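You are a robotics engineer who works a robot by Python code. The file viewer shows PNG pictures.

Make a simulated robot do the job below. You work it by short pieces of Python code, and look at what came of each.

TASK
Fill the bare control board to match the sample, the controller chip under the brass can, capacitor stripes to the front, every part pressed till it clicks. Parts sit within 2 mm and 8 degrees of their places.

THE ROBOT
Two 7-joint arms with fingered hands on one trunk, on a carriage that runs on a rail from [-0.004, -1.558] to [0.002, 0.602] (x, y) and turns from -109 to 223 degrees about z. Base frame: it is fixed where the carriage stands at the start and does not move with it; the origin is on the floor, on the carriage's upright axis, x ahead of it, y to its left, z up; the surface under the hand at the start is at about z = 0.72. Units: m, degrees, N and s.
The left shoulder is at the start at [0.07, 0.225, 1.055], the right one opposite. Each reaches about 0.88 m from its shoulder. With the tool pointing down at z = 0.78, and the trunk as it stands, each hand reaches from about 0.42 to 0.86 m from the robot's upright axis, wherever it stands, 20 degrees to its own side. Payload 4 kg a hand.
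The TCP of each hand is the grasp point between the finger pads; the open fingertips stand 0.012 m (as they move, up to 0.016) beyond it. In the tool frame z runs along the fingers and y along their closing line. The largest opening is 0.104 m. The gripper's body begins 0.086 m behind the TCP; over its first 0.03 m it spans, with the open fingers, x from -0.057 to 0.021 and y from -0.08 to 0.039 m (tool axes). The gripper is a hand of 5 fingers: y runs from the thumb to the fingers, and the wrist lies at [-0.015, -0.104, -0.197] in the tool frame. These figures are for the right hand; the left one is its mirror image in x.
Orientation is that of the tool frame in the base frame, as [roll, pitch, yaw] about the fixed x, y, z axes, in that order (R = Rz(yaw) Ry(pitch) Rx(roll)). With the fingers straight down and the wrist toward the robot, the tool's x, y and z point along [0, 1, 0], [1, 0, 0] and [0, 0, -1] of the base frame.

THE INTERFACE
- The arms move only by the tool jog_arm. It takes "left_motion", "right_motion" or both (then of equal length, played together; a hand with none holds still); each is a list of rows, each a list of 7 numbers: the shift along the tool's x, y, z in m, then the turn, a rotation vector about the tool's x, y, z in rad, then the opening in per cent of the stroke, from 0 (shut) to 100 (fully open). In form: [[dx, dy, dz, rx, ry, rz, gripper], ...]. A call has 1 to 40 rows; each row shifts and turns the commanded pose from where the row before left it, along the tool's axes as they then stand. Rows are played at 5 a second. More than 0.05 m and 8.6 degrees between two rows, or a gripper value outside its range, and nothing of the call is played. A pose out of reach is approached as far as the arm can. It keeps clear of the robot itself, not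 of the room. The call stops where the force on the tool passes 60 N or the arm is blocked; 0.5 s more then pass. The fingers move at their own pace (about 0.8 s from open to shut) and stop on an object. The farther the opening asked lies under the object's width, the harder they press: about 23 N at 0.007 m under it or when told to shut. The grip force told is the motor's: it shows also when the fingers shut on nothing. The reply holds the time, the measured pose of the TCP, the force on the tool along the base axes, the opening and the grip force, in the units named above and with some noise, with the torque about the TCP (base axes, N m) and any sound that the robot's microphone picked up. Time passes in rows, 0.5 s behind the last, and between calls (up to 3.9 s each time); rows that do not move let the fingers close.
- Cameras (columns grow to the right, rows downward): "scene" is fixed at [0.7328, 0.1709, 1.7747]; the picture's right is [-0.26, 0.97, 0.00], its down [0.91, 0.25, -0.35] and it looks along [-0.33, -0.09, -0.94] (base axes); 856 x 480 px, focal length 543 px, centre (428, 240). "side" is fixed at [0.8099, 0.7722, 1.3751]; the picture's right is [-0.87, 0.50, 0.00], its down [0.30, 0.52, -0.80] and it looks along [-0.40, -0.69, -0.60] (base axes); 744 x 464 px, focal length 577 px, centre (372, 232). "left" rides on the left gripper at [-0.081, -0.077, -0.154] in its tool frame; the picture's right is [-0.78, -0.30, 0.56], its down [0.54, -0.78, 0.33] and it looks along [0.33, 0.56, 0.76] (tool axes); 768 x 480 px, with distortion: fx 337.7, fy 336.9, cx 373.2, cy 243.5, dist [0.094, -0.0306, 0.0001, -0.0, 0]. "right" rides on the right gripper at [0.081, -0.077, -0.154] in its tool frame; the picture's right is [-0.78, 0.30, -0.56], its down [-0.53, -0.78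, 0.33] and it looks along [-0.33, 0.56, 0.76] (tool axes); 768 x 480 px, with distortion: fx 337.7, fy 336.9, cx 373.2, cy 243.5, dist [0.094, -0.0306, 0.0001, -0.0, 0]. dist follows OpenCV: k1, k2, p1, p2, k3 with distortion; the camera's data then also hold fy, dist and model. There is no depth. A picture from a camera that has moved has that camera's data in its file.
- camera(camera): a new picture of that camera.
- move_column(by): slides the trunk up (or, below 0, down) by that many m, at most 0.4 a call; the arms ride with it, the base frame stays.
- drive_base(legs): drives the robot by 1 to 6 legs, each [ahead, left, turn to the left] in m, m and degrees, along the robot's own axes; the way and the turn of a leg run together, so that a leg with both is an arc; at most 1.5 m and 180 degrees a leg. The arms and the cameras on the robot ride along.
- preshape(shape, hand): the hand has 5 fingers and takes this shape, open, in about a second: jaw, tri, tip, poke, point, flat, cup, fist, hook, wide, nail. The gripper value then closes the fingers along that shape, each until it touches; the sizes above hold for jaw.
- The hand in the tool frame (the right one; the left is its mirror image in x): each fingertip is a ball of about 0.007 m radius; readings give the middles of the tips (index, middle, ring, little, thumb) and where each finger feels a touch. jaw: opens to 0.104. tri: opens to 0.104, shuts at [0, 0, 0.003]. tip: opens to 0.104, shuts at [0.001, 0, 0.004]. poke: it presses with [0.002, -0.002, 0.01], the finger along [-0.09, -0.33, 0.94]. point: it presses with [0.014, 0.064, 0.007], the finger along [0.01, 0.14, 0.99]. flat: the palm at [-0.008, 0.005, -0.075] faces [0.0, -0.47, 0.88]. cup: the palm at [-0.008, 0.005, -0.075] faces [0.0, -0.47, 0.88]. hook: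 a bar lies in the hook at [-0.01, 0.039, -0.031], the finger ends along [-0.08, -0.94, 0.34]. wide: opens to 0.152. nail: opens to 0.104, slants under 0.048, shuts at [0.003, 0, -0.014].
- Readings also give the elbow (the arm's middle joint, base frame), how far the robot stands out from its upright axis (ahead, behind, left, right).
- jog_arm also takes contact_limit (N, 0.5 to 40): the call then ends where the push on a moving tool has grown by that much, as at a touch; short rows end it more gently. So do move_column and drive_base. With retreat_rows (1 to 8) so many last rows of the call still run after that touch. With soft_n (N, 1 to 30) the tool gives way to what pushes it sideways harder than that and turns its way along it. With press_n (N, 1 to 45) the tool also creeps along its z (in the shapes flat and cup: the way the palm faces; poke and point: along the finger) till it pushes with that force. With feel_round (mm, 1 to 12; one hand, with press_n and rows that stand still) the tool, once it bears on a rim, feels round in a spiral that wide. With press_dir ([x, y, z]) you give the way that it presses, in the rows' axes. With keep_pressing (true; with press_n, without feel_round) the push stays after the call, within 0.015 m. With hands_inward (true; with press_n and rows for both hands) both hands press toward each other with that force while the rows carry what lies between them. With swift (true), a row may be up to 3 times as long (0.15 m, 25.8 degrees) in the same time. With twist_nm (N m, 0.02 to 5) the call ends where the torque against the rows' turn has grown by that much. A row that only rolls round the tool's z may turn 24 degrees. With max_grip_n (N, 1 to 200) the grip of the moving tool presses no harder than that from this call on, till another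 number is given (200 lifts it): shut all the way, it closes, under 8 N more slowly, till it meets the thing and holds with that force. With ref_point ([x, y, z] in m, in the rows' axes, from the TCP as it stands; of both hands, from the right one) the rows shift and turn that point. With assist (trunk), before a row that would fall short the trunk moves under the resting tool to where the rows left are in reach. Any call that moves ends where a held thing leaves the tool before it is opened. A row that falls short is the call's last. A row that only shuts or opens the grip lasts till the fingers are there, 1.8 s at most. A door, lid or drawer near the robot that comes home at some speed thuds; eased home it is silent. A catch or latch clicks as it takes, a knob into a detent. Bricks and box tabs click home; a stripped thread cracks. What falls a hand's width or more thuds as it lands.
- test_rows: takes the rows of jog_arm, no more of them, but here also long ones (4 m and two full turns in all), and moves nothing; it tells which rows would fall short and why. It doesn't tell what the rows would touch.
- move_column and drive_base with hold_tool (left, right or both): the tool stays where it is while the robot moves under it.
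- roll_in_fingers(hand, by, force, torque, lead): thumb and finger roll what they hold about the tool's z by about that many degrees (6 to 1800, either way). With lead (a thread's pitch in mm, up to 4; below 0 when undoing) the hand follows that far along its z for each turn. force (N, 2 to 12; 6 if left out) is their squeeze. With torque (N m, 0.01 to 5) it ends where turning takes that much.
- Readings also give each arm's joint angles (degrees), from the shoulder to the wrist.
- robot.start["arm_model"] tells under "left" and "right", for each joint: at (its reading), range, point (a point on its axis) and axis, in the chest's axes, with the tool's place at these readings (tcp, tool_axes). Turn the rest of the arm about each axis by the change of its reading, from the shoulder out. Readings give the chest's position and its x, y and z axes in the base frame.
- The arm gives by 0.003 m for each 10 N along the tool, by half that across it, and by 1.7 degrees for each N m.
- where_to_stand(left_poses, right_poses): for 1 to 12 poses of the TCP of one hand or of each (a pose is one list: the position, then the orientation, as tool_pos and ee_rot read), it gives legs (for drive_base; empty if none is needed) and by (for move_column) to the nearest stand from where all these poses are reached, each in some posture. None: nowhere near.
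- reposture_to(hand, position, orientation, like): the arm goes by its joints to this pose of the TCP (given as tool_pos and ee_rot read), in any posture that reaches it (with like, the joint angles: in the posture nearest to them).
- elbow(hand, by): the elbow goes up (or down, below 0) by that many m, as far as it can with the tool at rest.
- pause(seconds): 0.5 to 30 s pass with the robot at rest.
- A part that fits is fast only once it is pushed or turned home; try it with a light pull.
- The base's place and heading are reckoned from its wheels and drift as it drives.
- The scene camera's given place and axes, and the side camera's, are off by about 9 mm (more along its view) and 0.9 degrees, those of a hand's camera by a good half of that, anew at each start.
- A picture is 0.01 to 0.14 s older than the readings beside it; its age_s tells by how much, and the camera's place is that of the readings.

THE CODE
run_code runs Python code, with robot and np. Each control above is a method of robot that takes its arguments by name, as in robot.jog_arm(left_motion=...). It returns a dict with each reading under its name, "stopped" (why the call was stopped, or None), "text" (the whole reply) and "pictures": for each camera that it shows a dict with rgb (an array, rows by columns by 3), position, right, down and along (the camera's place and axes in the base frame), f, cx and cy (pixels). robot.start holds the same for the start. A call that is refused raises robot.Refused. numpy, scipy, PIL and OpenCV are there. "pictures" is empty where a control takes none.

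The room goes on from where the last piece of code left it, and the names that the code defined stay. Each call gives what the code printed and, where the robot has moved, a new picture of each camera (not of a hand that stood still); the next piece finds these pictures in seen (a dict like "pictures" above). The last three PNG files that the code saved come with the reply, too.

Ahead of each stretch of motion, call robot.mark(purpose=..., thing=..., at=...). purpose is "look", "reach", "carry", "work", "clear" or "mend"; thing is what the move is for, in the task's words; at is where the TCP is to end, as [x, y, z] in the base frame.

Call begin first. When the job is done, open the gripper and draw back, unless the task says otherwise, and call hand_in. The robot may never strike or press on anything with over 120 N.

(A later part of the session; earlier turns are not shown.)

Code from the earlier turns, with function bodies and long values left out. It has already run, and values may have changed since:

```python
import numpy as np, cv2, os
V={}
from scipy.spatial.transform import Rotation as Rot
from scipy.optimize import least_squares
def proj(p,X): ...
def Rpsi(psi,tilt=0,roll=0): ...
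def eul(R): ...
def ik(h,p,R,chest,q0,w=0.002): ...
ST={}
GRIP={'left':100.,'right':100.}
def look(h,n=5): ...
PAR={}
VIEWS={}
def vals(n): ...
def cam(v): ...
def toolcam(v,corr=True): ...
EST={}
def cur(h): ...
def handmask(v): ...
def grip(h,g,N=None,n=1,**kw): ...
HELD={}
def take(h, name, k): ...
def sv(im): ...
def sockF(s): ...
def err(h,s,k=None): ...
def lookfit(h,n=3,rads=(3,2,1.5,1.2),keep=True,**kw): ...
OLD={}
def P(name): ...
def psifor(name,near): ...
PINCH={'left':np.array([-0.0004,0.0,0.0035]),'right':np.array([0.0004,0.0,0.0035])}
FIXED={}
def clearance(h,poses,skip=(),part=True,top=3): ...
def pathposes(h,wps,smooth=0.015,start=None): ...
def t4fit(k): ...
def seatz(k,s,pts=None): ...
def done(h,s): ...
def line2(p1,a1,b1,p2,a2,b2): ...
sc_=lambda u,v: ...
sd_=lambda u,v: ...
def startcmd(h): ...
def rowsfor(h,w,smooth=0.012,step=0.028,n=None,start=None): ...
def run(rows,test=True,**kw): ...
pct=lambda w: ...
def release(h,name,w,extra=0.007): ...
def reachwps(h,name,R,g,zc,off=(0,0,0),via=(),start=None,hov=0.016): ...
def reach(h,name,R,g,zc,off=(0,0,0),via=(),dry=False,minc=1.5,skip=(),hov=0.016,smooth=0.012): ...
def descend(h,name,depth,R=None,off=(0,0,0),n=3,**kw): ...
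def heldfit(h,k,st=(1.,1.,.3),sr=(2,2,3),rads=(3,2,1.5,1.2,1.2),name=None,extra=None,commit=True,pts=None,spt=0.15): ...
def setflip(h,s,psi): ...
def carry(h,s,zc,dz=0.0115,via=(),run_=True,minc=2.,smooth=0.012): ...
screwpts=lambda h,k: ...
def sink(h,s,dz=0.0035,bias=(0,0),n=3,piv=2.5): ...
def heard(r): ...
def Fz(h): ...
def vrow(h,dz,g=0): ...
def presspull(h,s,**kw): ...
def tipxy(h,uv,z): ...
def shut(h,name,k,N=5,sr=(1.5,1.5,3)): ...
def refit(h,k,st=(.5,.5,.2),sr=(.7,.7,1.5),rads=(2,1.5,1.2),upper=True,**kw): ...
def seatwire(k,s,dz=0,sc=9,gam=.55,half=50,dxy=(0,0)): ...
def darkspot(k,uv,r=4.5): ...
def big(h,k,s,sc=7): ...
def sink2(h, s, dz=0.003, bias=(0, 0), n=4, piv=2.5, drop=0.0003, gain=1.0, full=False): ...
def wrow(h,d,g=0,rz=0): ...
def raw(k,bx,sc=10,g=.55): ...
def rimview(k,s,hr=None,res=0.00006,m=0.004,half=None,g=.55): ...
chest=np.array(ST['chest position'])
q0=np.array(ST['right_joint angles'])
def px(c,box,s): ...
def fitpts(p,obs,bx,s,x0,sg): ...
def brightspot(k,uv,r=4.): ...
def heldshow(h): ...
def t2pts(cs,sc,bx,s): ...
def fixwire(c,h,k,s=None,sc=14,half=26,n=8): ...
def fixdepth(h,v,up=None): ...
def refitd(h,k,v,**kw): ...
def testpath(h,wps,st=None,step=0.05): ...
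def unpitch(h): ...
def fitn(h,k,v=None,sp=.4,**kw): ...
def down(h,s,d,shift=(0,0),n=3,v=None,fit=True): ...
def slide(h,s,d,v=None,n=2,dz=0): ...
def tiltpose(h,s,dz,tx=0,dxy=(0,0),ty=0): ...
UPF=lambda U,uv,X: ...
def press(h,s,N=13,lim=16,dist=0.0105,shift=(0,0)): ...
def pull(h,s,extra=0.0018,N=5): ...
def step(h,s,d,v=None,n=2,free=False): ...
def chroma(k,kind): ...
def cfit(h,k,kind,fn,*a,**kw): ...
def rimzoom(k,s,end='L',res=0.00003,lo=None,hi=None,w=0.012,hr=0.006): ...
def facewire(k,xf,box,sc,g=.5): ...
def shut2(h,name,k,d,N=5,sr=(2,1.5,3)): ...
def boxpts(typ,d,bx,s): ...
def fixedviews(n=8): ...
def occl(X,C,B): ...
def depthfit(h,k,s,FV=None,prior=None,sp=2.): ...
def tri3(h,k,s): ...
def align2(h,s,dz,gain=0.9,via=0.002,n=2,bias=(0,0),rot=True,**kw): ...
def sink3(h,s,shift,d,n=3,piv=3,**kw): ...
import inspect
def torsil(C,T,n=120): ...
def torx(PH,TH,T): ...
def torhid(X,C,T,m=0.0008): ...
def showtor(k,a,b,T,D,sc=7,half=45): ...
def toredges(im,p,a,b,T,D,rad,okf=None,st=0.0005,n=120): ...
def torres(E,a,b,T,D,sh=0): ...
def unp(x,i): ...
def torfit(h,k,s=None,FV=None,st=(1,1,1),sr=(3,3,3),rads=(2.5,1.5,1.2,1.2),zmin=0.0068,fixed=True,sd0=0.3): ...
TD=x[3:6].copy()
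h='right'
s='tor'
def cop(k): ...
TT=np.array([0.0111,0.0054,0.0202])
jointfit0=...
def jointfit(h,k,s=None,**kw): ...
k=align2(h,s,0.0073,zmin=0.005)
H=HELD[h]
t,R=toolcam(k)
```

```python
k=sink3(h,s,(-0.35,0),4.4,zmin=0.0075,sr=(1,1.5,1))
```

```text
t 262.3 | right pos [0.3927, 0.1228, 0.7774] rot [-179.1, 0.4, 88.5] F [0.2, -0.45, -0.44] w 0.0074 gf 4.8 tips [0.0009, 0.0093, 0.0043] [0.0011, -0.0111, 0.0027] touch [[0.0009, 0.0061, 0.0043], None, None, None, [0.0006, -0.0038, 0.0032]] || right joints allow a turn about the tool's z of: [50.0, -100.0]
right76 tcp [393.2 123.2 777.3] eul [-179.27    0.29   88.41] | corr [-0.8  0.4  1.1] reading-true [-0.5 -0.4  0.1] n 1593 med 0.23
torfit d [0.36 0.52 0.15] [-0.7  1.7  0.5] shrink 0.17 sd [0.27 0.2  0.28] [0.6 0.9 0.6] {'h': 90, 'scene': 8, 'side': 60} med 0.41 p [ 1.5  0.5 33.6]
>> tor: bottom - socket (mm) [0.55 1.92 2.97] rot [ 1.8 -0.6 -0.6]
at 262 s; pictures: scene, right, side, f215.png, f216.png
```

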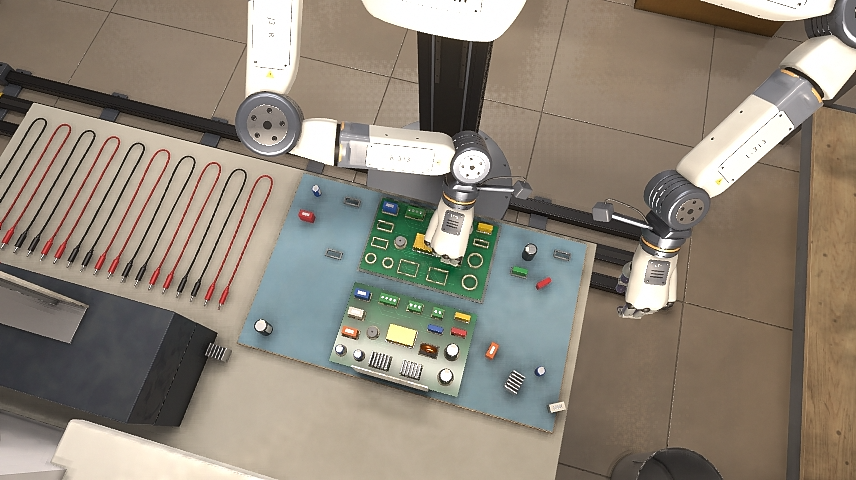

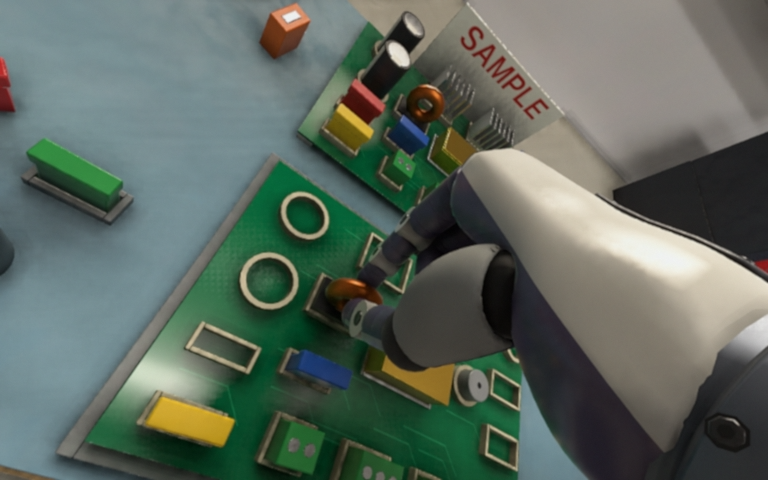

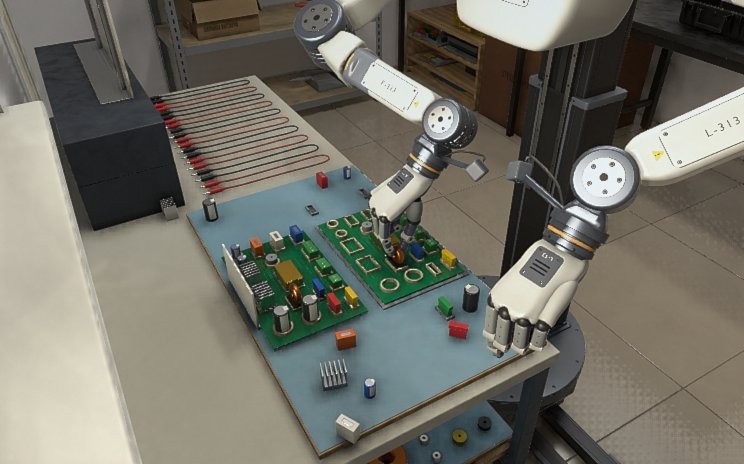

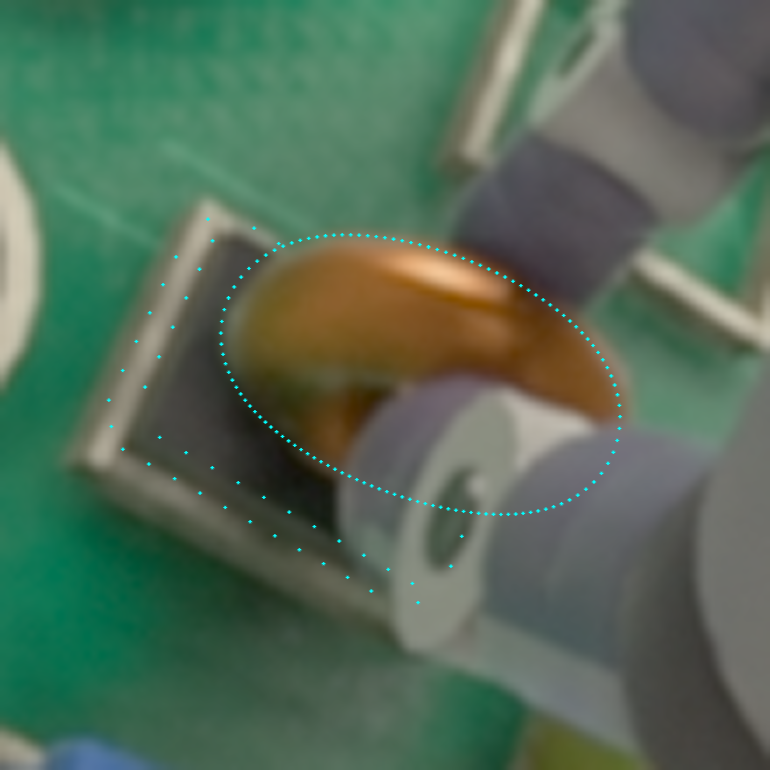

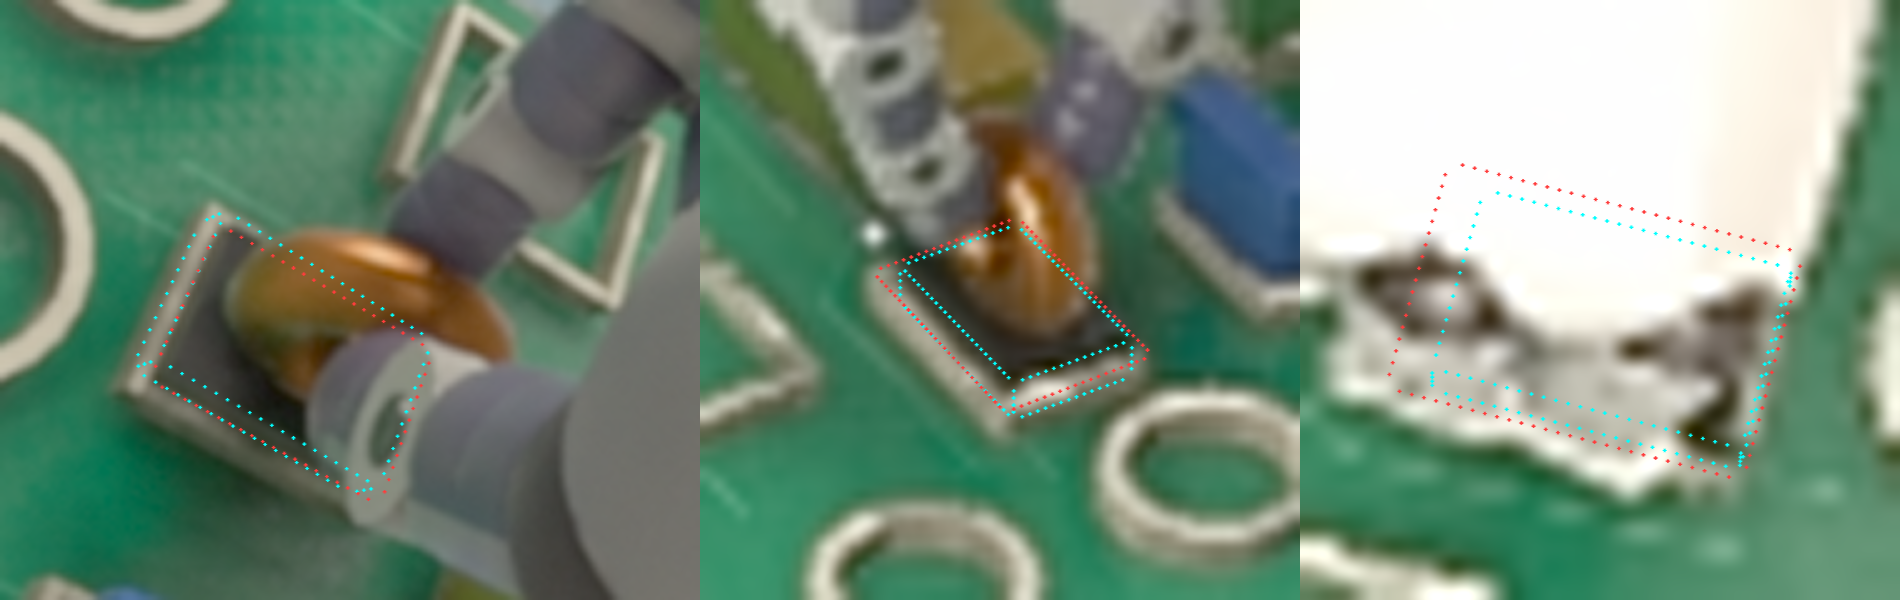

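```python
H['p']=np.array([0.0002,-0.0004,0.0335]); H['R']=Rot.from_rotvec(np.radians([-0.6,0.2,-1.4])).as_matrix()@H['R0']; err(h,s,k)
r=press(h,s,N=12,dist=0.008,shift=(0.2,-0.5)); ok=heard(r)
if ok: pull(h,s)
k=lookfit(h,keep=False); F=sockF(s); sv(showtor(k,F[:3],Rot.from_euler('z',F[3]).as_matrix(),TT,TD,sc=8,half=50)); print(ok)
```

```text
>> tor: bottom - socket (mm) [-0.38  0.68  3.13] rot [ 0.1  0.1 -0. ]
t 264.1 | right pos [0.3924, 0.1218, 0.7743] rot [-179.3, 0.4, 88.3] F [-1.4, -1.9, 7.0] w 0.0066 gf 12.3 tips [0.0009, 0.0091, 0.0043] [0.0003, -0.0095, 0.0028] touch [[0.0003, 0.0051, 0.003], None, None, None, [-0.0001, -0.0044, 0.0018]] || right joints allow a turn about the tool's z of: [40.0, -100.0] || heard: snap
t 265.6 | right pos [0.3946, 0.122, 0.7753] rot [-179.2, 0.4, 88.4] F [-1.69, -1.28, -1.99] w 0.0052 gf 5.4 tips [0.0009, 0.0091, 0.0043] [0.0013, -0.0121, 0.0042] touch [[0.0012, 0.0052, 0.0039], None, None, None, [0.0005, -0.0059, 0.0043]] || right joints allow a turn about the tool's z of: [50.0, -100.0]
right77 tcp [393.8 122.4 775.6] eul [-179.24    0.36   88.41] | corr [-1.4 -0.1 -0. ] reading-true [ 0.8 -0.4 -0.3] n 1567 med 0.22
['heard: snap']
at 266 s; pictures: scene, side, f217.png
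```

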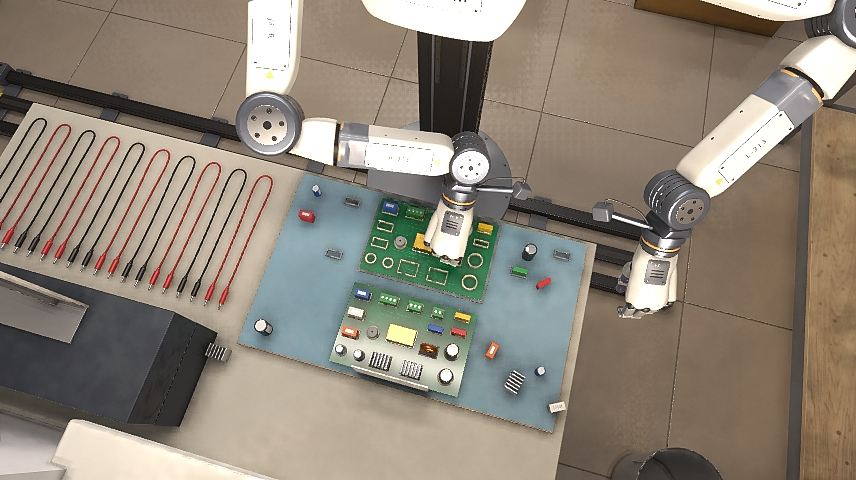

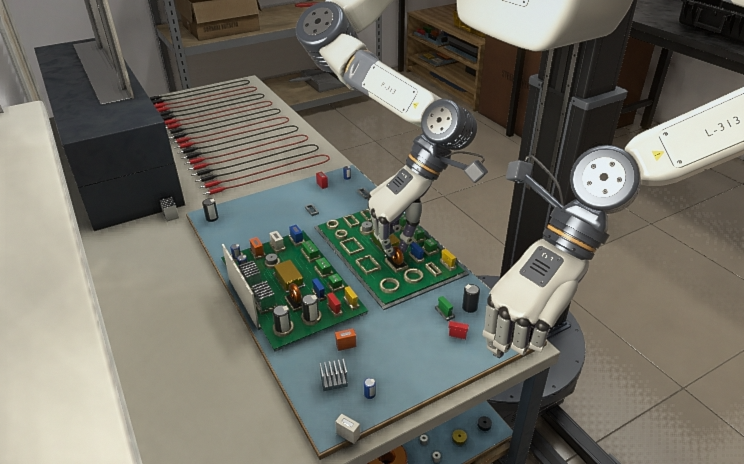

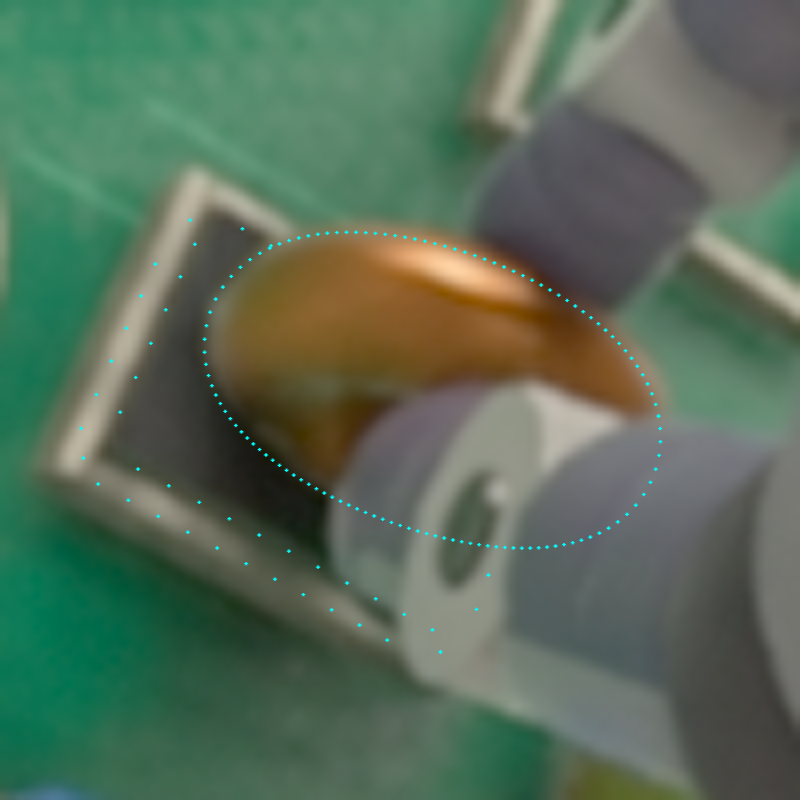

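```python
done(h,'tor')
print(FIXED)
print(P('hsR'))
xy,zb,zt,a,typ=P('hsR')
for roll in (0,20,25,30,35,40,-30):
    R=Rpsi(psifor('hsR',0),0,roll); p=np.r_[xy,zt-0.008]-R@PINCH['right']
    print(roll,np.round(-R[:,2],2),end=' '); clearance('right',[(p,R,0.034),(p+[0,0,0.02],R,0.034)],skip=['P_hsR'])
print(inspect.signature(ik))
ims=[]
C=np.r_[xy,zb+0.015]; res=[]
for k_ in V:
    try: p=cam(k_)
    except Exception as e: continue
    d=np.linalg.norm(np.array(p['position'])-C)
    if (C-np.array(p['position']))@np.array(p['along'])<0.05: continue
    uv=proj(p,C[None])[0]; H_,W_=V[k_]['rgb'].shape[:2]
    if 20<uv[0]<W_-20 and 20<uv[1]<H_-20 and (k_[:4] not in('righ','left') or handmask(k_)[int(uv[1]),int(uv[0])]==0): res.append((round(d,3),k_,uv.round()))
res.sort(key=lambda x:x[0]); print(res[:10])
for d,k_,uv in res[:8]:
    u,v=int(uv[0]),int(uv[1]); hw=int(max(16,min(55,337*0.04/d)))
    im=V[k_]['rgb'][max(0,v-hw):v+hw,max(0,u-hw):u+hw]
    im=cv2.resize((255*(im/255.)**0.6).astype(np.uint8),(400,400),interpolation=cv2.INTER_CUBIC); cv2.putText(im,k_,(5,20),0,0.6,(255,255,0),2); ims.append(im)
while len(ims)%4: ims.append(np.zeros((400,400,3),np.uint8))
sv(np.vstack([np.hstack(ims[i:i+4]) for i in range(0,len(ims),4)]))
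```

```text
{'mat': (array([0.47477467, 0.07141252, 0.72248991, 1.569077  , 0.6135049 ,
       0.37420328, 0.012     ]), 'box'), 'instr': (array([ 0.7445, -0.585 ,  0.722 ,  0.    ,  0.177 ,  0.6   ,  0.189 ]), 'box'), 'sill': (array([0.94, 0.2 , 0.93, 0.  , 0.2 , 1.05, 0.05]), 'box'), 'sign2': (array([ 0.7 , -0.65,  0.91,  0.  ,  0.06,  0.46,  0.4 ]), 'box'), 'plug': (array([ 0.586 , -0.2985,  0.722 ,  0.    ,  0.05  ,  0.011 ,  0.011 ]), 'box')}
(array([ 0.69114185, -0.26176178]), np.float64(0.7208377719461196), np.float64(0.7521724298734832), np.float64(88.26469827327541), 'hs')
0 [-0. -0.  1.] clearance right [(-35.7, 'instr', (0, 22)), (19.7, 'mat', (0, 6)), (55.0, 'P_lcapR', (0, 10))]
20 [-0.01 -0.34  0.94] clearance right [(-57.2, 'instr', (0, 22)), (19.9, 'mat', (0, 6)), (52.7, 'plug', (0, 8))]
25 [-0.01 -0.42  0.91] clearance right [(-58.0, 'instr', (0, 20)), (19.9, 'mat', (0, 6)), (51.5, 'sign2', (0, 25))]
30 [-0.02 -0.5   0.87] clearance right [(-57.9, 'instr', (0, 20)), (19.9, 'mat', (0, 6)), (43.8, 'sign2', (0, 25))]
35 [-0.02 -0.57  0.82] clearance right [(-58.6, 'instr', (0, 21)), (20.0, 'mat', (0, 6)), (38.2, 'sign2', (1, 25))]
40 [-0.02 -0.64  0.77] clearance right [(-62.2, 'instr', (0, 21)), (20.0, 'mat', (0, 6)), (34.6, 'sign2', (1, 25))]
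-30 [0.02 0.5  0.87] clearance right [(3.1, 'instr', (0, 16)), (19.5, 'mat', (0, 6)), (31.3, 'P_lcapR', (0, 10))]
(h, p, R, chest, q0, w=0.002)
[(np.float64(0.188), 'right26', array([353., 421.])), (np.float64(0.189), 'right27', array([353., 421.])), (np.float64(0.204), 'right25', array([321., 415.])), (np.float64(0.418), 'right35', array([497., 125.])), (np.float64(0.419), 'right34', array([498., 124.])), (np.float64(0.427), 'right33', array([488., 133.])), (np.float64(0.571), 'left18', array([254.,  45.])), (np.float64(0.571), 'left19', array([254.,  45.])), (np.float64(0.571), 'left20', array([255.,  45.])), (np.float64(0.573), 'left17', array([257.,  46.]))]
at 266 s; pictures: f218.png
```

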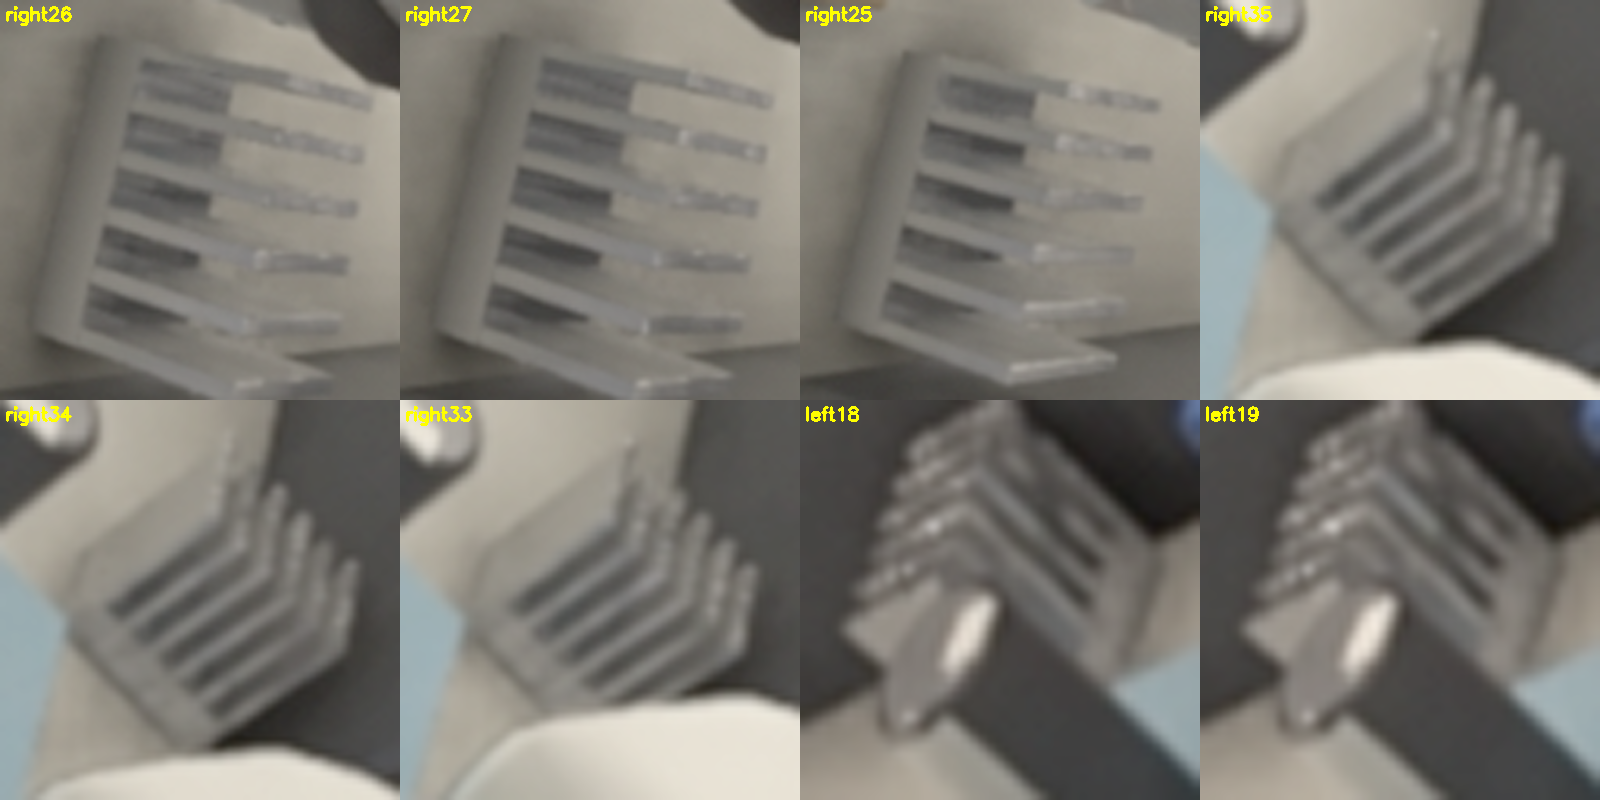

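```python
for roll in (-35,-38,-42):
    R=Rpsi(psifor('hsR',0),0,roll); p=np.r_[xy,zt-0.009]-R@PINCH['right']
    print(roll,end=' '); clearance('right',[(p,R,0.034),(p+[0,0,0.02],R,0.034)],skip=['P_hsR'])
    o=ik('right',p,R,chest,q0['right'] if isinstance(q0,dict) else q0); print([np.round(x,3) for x in o] if isinstance(o,tuple) else o)
    R2=Rpsi(0,0,roll); p2=sockF('hs2')[:3]+[0,0,0.022]-R2@PINCH['right']
    o=ik('right',p2,R2,chest,q0['right'] if isinstance(q0,dict) else q0); print([np.round(x,3) for x in o] if isinstance(o,tuple) else o)
print(robot.start['arm_model']['right'] if False else [j['range'] for j in robot.start['arm_model']['right']['joints']] if 'joints' in robot.start['arm_model']['right'] else robot.start['arm_model']['right'].keys())
print(ST['right_joints'] if 'right_joints' in ST else [k_ for k_ in ST])
R=Rpsi(psifor('hsR',0),0,-38)
st=(cur('right')[0],cur('right')[1],0.016)
w=reachwps('right','hsR',R,pct(0.038),0.81,(0,0.004,0),(),None,0.018)
print(testpath('right',w)); clearance('right',pathposes('right',w,0.015)[3:],skip=['B_tor'],top=5)
```

```text
-35 clearance right [(8.9, 'instr', (0, 16)), (18.0, 'mat', (0, 7)), (25.2, 'P_lcapR', (0, 11))]
[array([ 48.778,  15.969, -65.771,  50.37 ,   0.407, -64.338,  41.552]), np.float64(0.0), np.float64(38.969)]
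[array([  18.634,  -11.307,  -61.899,   76.9  ,  -38.111, -101.34 ,
         43.249]), np.float64(0.001), np.float64(11.693)]
-38 clearance right [(12.4, 'instr', (0, 16)), (17.3, 'mat', (0, 8)), (22.0, 'P_lcapR', (0, 11))]
[array([ 47.222,  13.556, -61.722,  48.351,  -5.268, -65.323,  39.307]), np.float64(0.0), np.float64(36.556)]
[array([  19.188,  -12.61 ,  -62.523,   74.079,  -39.534, -102.333,
         42.577]), np.float64(0.001), np.float64(10.39)]
-42 clearance right [(15.4, 'instr', (0, 0)), (16.0, 'mat', (0, 8)), (17.8, 'P_lcapR', (0, 11))]
[array([ 50.786,  12.682, -71.841,  45.224,  -1.612, -66.781,  43.303]), np.float64(0.0), np.float64(35.682)]
[array([  20.073,  -14.303,  -63.517,   70.102,  -41.081, -103.63 ,
         41.898]), np.float64(0.001), np.float64(8.697)]
dict_keys(['at', 'range', 'point', 'axis', 'slides', 'tcp', 'tool_axes'])
['stopped', 'text', 't', 'left_tool_pos', 'left_ee_rot', 'left_ft_force', 'left_mean force', 'left_ft_torque', 'left_gripper_width', 'left_grasp_force', 'left_shape', 'left_fingertips', 'left_joint angles', 'left_elbow', 'right_tool_pos', 'right_ee_rot', 'right_ft_force', 'right_mean force', 'right_ft_torque', 'right_gripper_width', 'right_grasp_force', 'right_shape', 'right_fingertips', 'right_touch', 'right_joint angles', 'right_elbow', "right joints allow a turn about the tool's z of", 'trunk travel left (down, up)', 'robot x, y, heading', 'stands out', 'chest position', 'chest axes']
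every row is in reach
right fingertips at the last pose, as now bent (base frame): [[0.698, -0.259, 0.765], [0.687, -0.227, 0.819], [0.686, -0.236, 0.835], [0.684, -0.243, 0.847], [0.677, -0.258, 0.765]]
None
clearance right [(13.2, 'P_hsR', (47, 0)), (16.4, 'instr', (47, 16)), (23.9, 'P_lcapR', (36, 6)), (27.5, 'S_bluer', (16, 0)), (28.6, 'S_white', (19, 0))]
at 266 s; pictures: scene, side
```

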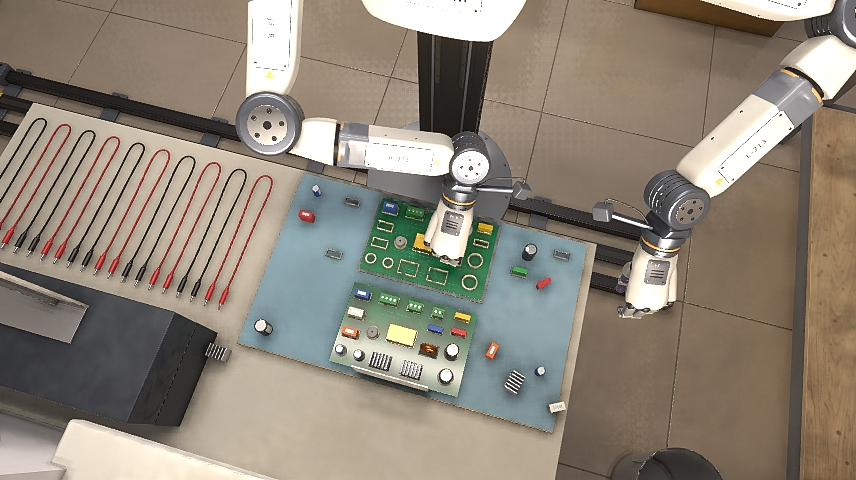

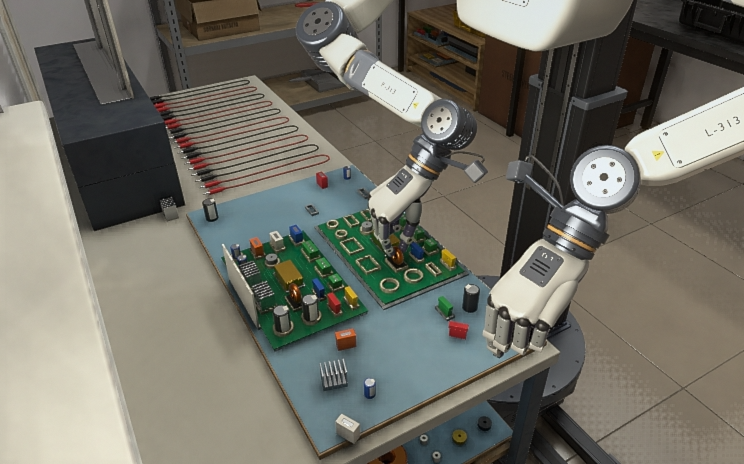

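```python
release('right','tor',0.011,0.007)
R=Rpsi(psifor('hsR',0),0,-37)
k=reach('right','hsR',R,pct(0.038),0.812,off=(0,0.003,0),skip=['B_tor'],hov=0.017)
```

```text
t 267.2 | right pos [0.3943, 0.1233, 0.776] rot [-179.2, 0.3, 88.5] F [-0.19, -0.19, -0.67] w 0.0173 gf 0.1 tips [0.0017, 0.0152, 0.0037] [0.0, -0.0167, 0.0035] touch None || right joints allow a turn about the tool's z of: [50.0, -100.0]
clearance right [(12.5, 'P_hsR', (50, 0)), (14.1, 'B_bluef.top', (0, 6)), (14.2, 'instr', (50, 16))]
t 271.6 | right pos [0.6885, -0.2568, 0.7681] rot [-179.9, 36.9, 88.2] F [-0.6, -0.5, 0.1] w 0.0366 gf 0.1 tips [-0.0004, 0.0257, 0.0032] [0.0002, -0.0274, 0.0031] touch None || right joints allow a turn about the tool's z of: [40.0, -70.0]
right78 tcp [ 687.7 -258.5  768.4] eul [-179.91   36.91   88.08] | corr [-0.   0.1  0.2] reading-true [ 0.8  1.7 -0.3] n 84 med 0.76
top in tool (array([ 7.2,  3.5, 14.9]), np.float64(0.2))
at 272 s; pictures: scene, right, side, f219.png
```

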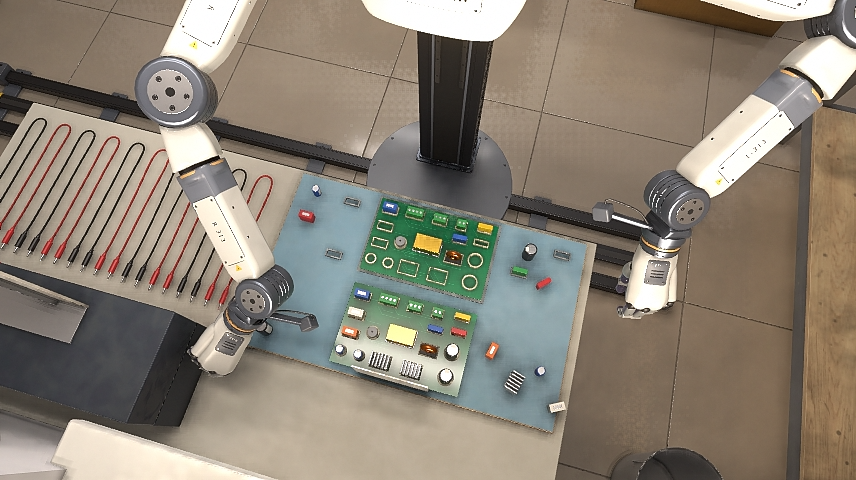

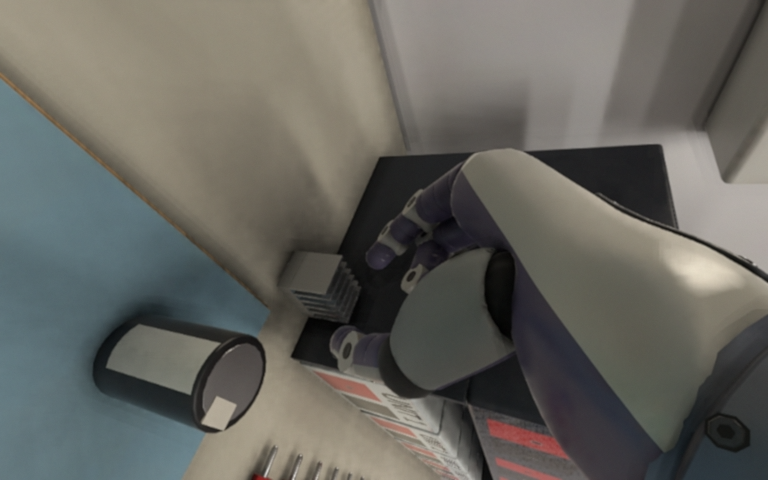

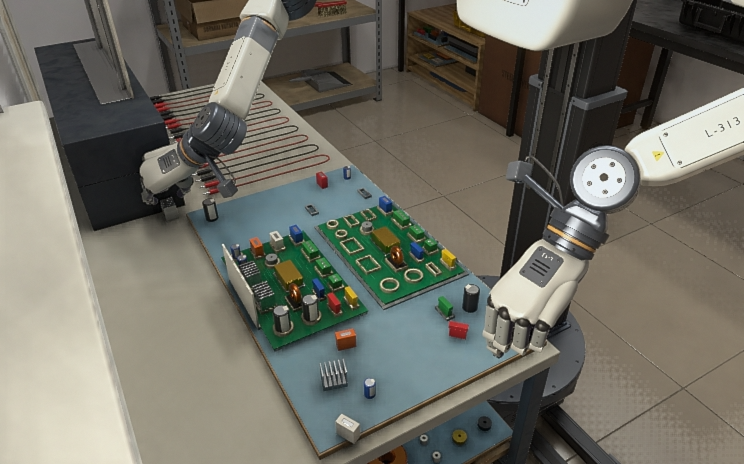

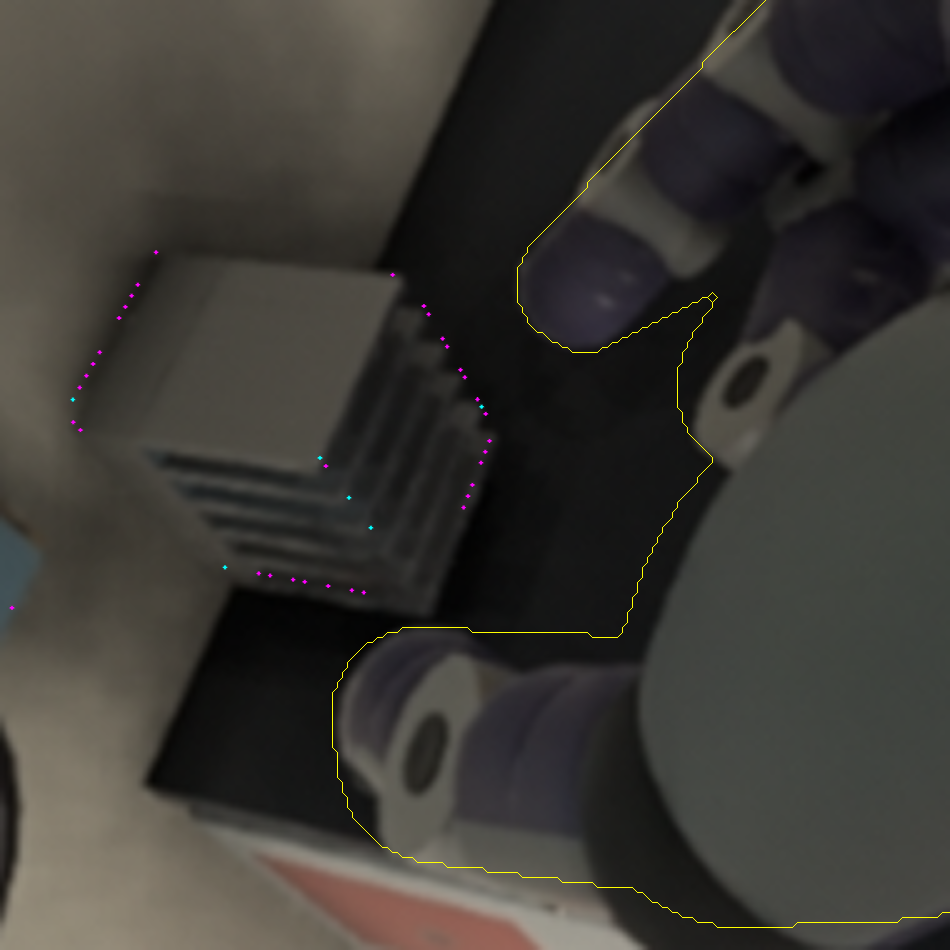

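```python
print(P('hsR'),{k_:round(v*1000,1) for k_,v in PAR.items() if k_.startswith('hs.')})
bx=(268,238,378,338); f=V[k]['f32'][bx[1]:bx[3],bx[0]:bx[2]]; o=cv2.resize(np.clip(255*(f/110)**0.7,0,255).astype(np.float32),None,fx=10,fy=10,interpolation=cv2.INTER_CUBIC); sv(np.clip(o,0,255).astype(np.uint8))
```

```text
(array([ 0.69110117, -0.26177592]), np.float64(0.7208511305084387), np.float64(0.7521834245608143), np.float64(88.25391421785429), 'hs') {'hs.L': np.float64(34.0), 'hs.H': np.float64(31.3), 'hs.gl': np.float64(0.7), 'hs.W': np.float64(23.9), 'hs.gw': np.float64(0.9)}
at 272 s; pictures: f220.png
```

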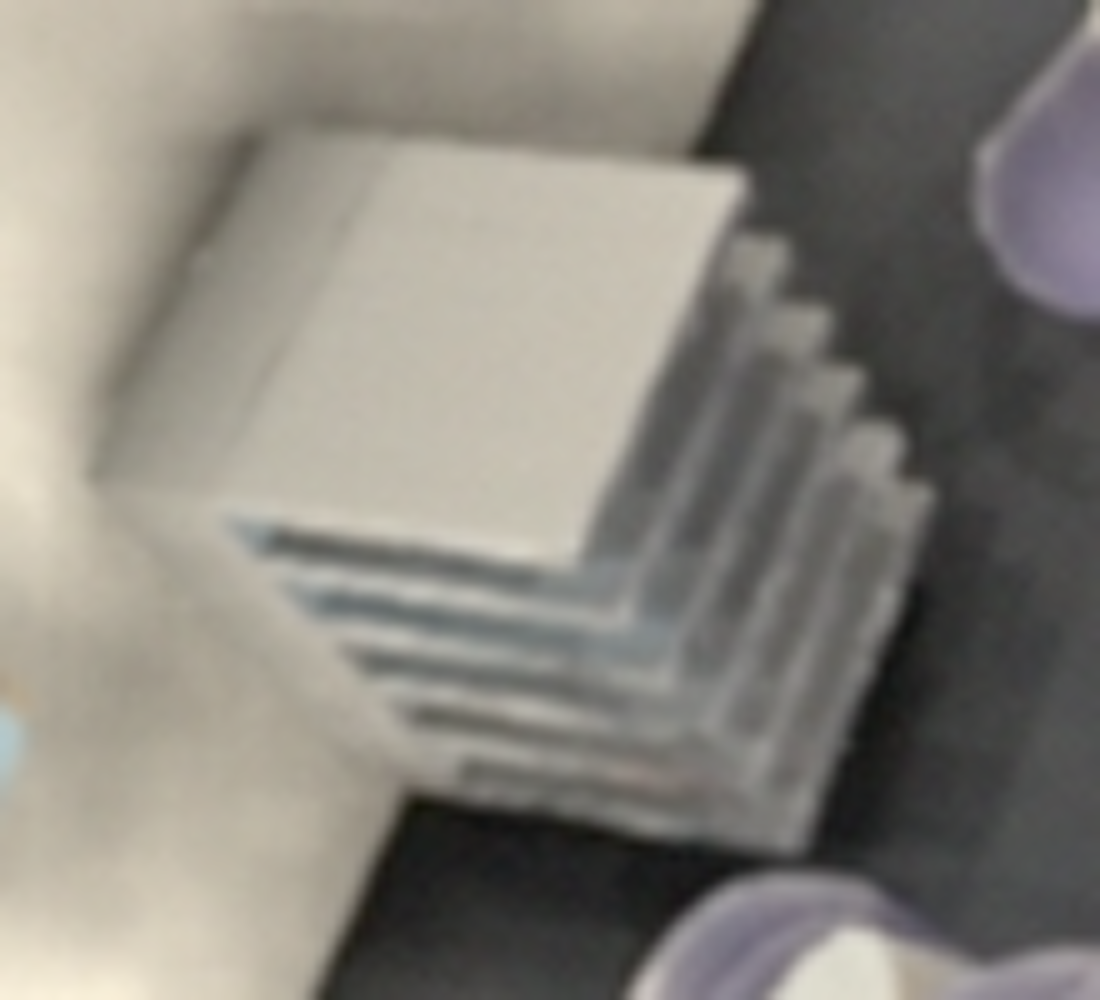

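```python
if k in VIEWS: OLD[k]=VIEWS.pop(k)
pts=boxpts('hs',{(1,-1,0):(268,125),(1,1,0):(92,478),(1,-1,1):(745,168),(1,1,1):(563,548),(-1,-1,1):(935,490),(-1,1,1):(808,850)},bx,10)
X=np.array([a for a,b in pts]); Q=np.array([b for a,b in pts]); F=vals('P_hsR'); pc=cam(k)
def f(x):
    Rw=Rot.from_rotvec(x[3:6]).as_matrix()@Rot.from_euler('z',F[3]).as_matrix(); return np.r_[((proj(pc,X@Rw.T+F[:3]+x[:3])-Q)/0.4).ravel(),x[:2]/0.003,x[2]/0.001,x[3:5]/np.radians(0.5),x[5]/np.radians(2)]
o=least_squares(f,np.zeros(6),x_scale=[.001]*3+[.01]*3); print(np.round(o.x[:3]*1000,2),np.round(np.degrees(o.x[3:]),1),np.round(o.fun[:12]*.4,1))
```

```text
[-0.42 -1.88  0.1 ] [-0.5 -0.2  1. ] [ 0.5  0.2 -1.  -0.1 -0.5  0.2  1.   0.   0.3  0.2 -0.3 -0.5]
at 272 s; pictures: none, as the robot has not moved
```

```python
dF=o.x.copy()
R=Rpsi(psifor('hsR',0)+0.7,0,-37)
descend('right','hsR',0.009,R=R,off=dF[:3]+[0,0.0003,0],contact_limit=2.5)
k=look('right',3); EST['right']=k
print(toolcam(k)[0],eul(toolcam(k)[1]))
def bright(k,bx,sc=10,top=110):
    f=V[k]['f32'][bx[1]:bx[3],bx[0]:bx[2]]; return np.clip(cv2.resize(np.clip(255*(f/top)**0.7,0,255).astype(np.float32),None,fx=sc,fy=sc,interpolation=cv2.INTER_CUBIC),0,255).astype(np.uint8)
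bx=(295,240,405,340); sv(bright(k,bx))
```

```text
clearance right [(9.8, 'instr', (36, 16)), (18.7, 'mat', (50, 8)), (23.6, 'P_lcapR', (50, 11))]
t 273.0 | right pos [0.6911, -0.2607, 0.7446] rot [-179.7, 37.0, 89.4] F [0.3, 0.7, 0.0] w 0.0366 gf 0.0 tips [-0.0004, 0.0257, 0.0032] [0.0002, -0.0274, 0.0031] touch None || right joints allow a turn about the tool's z of: [40.0, -70.0]
[ 0.69188524 -0.25856657  0.7437091 ] [-179.85470493   36.79890575   89.19347084]
at 273 s; pictures: scene, right, side, f221.png
```

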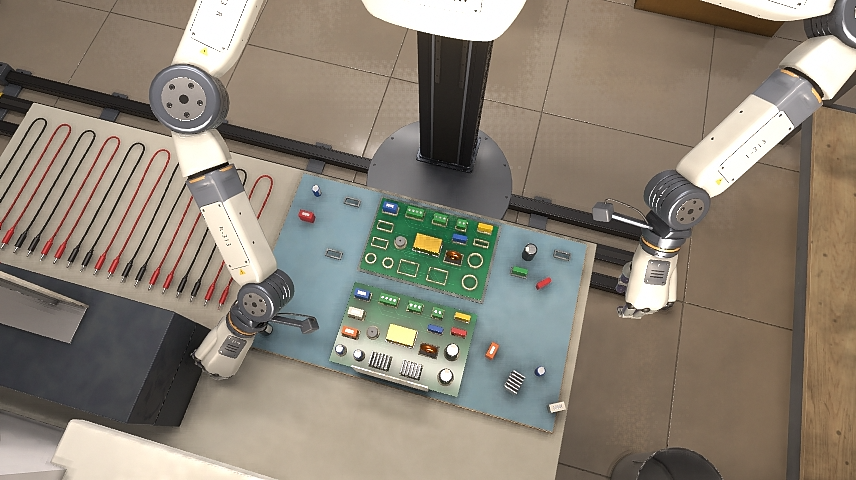

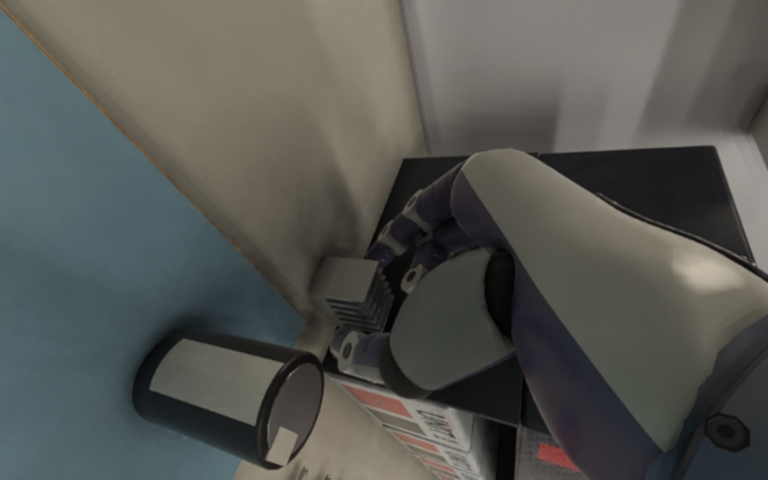

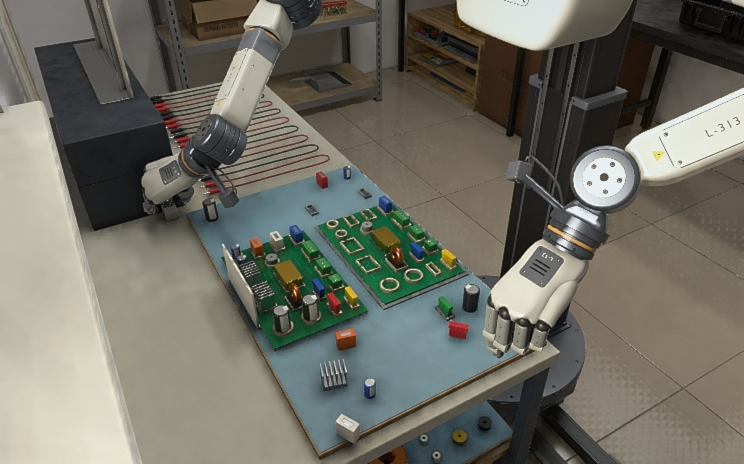

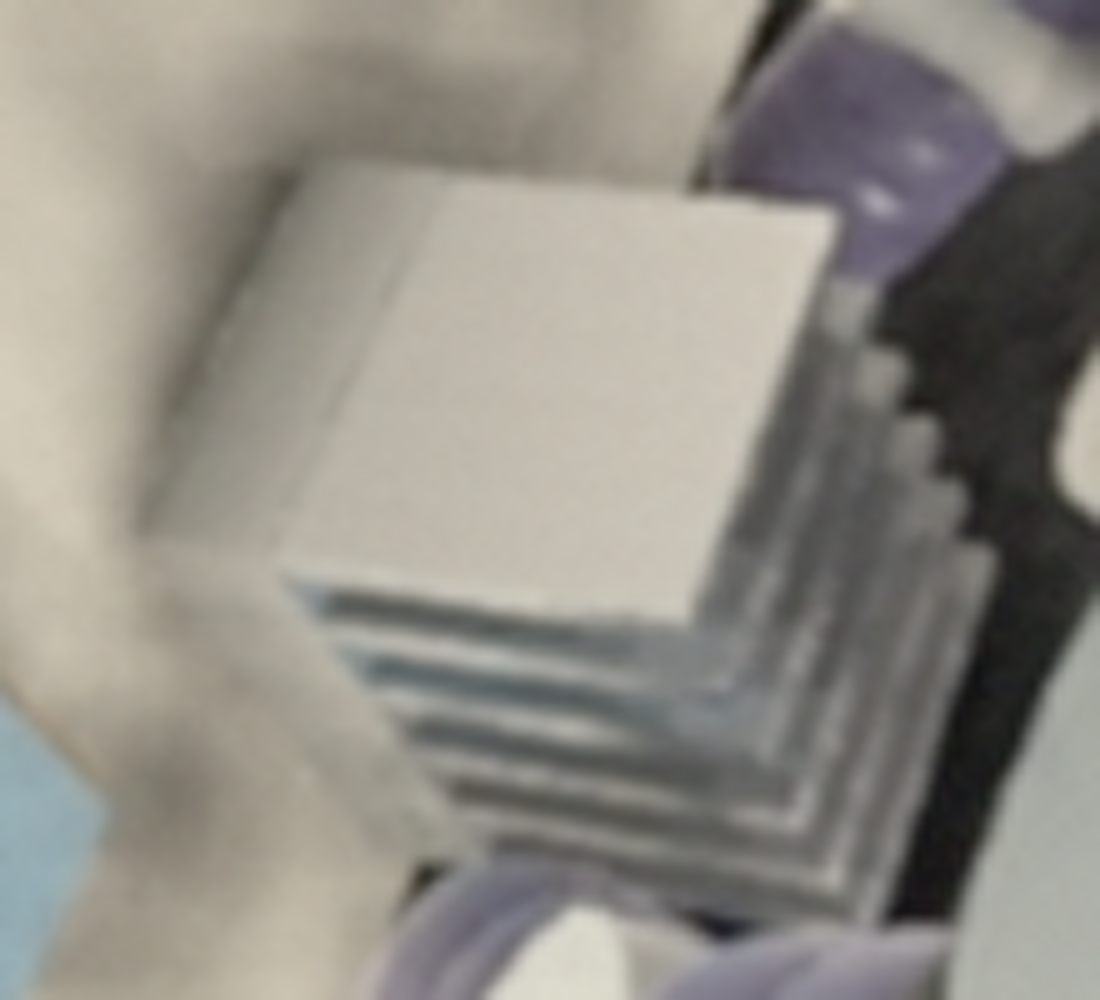

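```python
pts=boxpts('hs',{(1,-1,0):(310,160),(1,1,0):(140,535),(1,-1,1):(838,207),(1,1,1):(688,608),(-1,-1,1):(1000,550),(-1,1,1):(880,930)},bx,10)
X=np.array([a for a,b in pts]); Q=np.array([b for a,b in pts]); F=vals('P_hsR'); pc=cam(k)
def f(x):
    Rw=Rot.from_rotvec(x[3:6]).as_matrix()@Rot.from_euler('z',F[3]).as_matrix(); return np.r_[((proj(pc,X@Rw.T+F[:3]+x[:3])-Q)/0.4).ravel(),x[:2]/0.003,x[2]/0.0015,x[3:5]/np.radians(0.5),x[5]/np.radians(2)]
o=least_squares(f,np.zeros(6),x_scale=[.001]*3+[.01]*3); print(np.round(o.x[:3]*1000,2),np.round(np.degrees(o.x[3:]),1),np.round(o.fun[:12]*.4,1))
t,R=toolcam(k); print('top centre - pinch (world)',np.round((F[:3]+o.x[:3]+[0,0,F[6]]-(t+R@PINCH['right']))*1000,1),'yaw diff',np.degrees(F[3]+o.x[5])-eul(R)[2])
```

```text
[ 0.87  0.01 -1.39] [-0.4  0.5  0.9] [ 0.5 -0.  -0.4 -0.2 -0.1 -0.2  0.1  0.3 -0.2  0.   0.1 -0. ]
top centre - pinch (world) [ 0.1 -1.1  9.9] yaw diff -0.025888018166853044
at 273 s; pictures: none, as the robot has not moved
```

```python
h='right'; s='hs2'
take(h,'hsR',k); H=HELD[h]
Rw=Rot.from_euler('z',F[3]+o.x[5]).as_matrix(); Rl=R.T@Rw
if Rl[0,0]<-0.5: Rl=Rl@np.diag([-1,-1,1.])
d=(0,-0.8,0.4)
H['R']=Rl; H['R0']=Rl.copy(); H['p']=R.T@(F[:3]+o.x[:3]-t-np.array(d)/1000); heldshow(h)
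run({h:[wrow(h,d,g=GRIP[h]*0.95),[0]*7,[0]*7,[0]*7]},test=False,max_grip_n=6)
if ST[h+'_grasp_force']<3: grip(h,0,6)
k=look(h,4); EST[h]=k
sv(bright(k,bx)); sv(heldfit(h,k,st=(1,1.5,.5),sr=(1.5,1.5,3),commit=False))
```

```text
held hsR bottom [11.11 -0.69 20.23] turned since grasp (part axes) [0. 0. 0.]
held hsR bottom [12.84  0.18 21.17] turned since grasp (part axes) [0. 0. 0.]
t 275.1 | right pos [0.6918, -0.2611, 0.7459] rot [-180.0, 37.1, 89.0] F [-0.01, 0.01, 0.01] w 0.0215 gf 6.2 tips [0.0004, 0.0148, 0.0037] [-0.0003, -0.0189, 0.0039] touch [[-0.0002, 0.0102, 0.0039], None, None, None, [0.0003, -0.0148, 0.0029]] || right joints allow a turn about the tool's z of: [40.0, -70.0]
heldfit d [ 0.43 -1.9  -0.33] [0.6 0.3 0.2] sd [0.16 0.22 0.32] [0.4 0.3 0.5] n 126 med 0.23
at 275 s; pictures: scene, right, side, f222.png, f223.png
```

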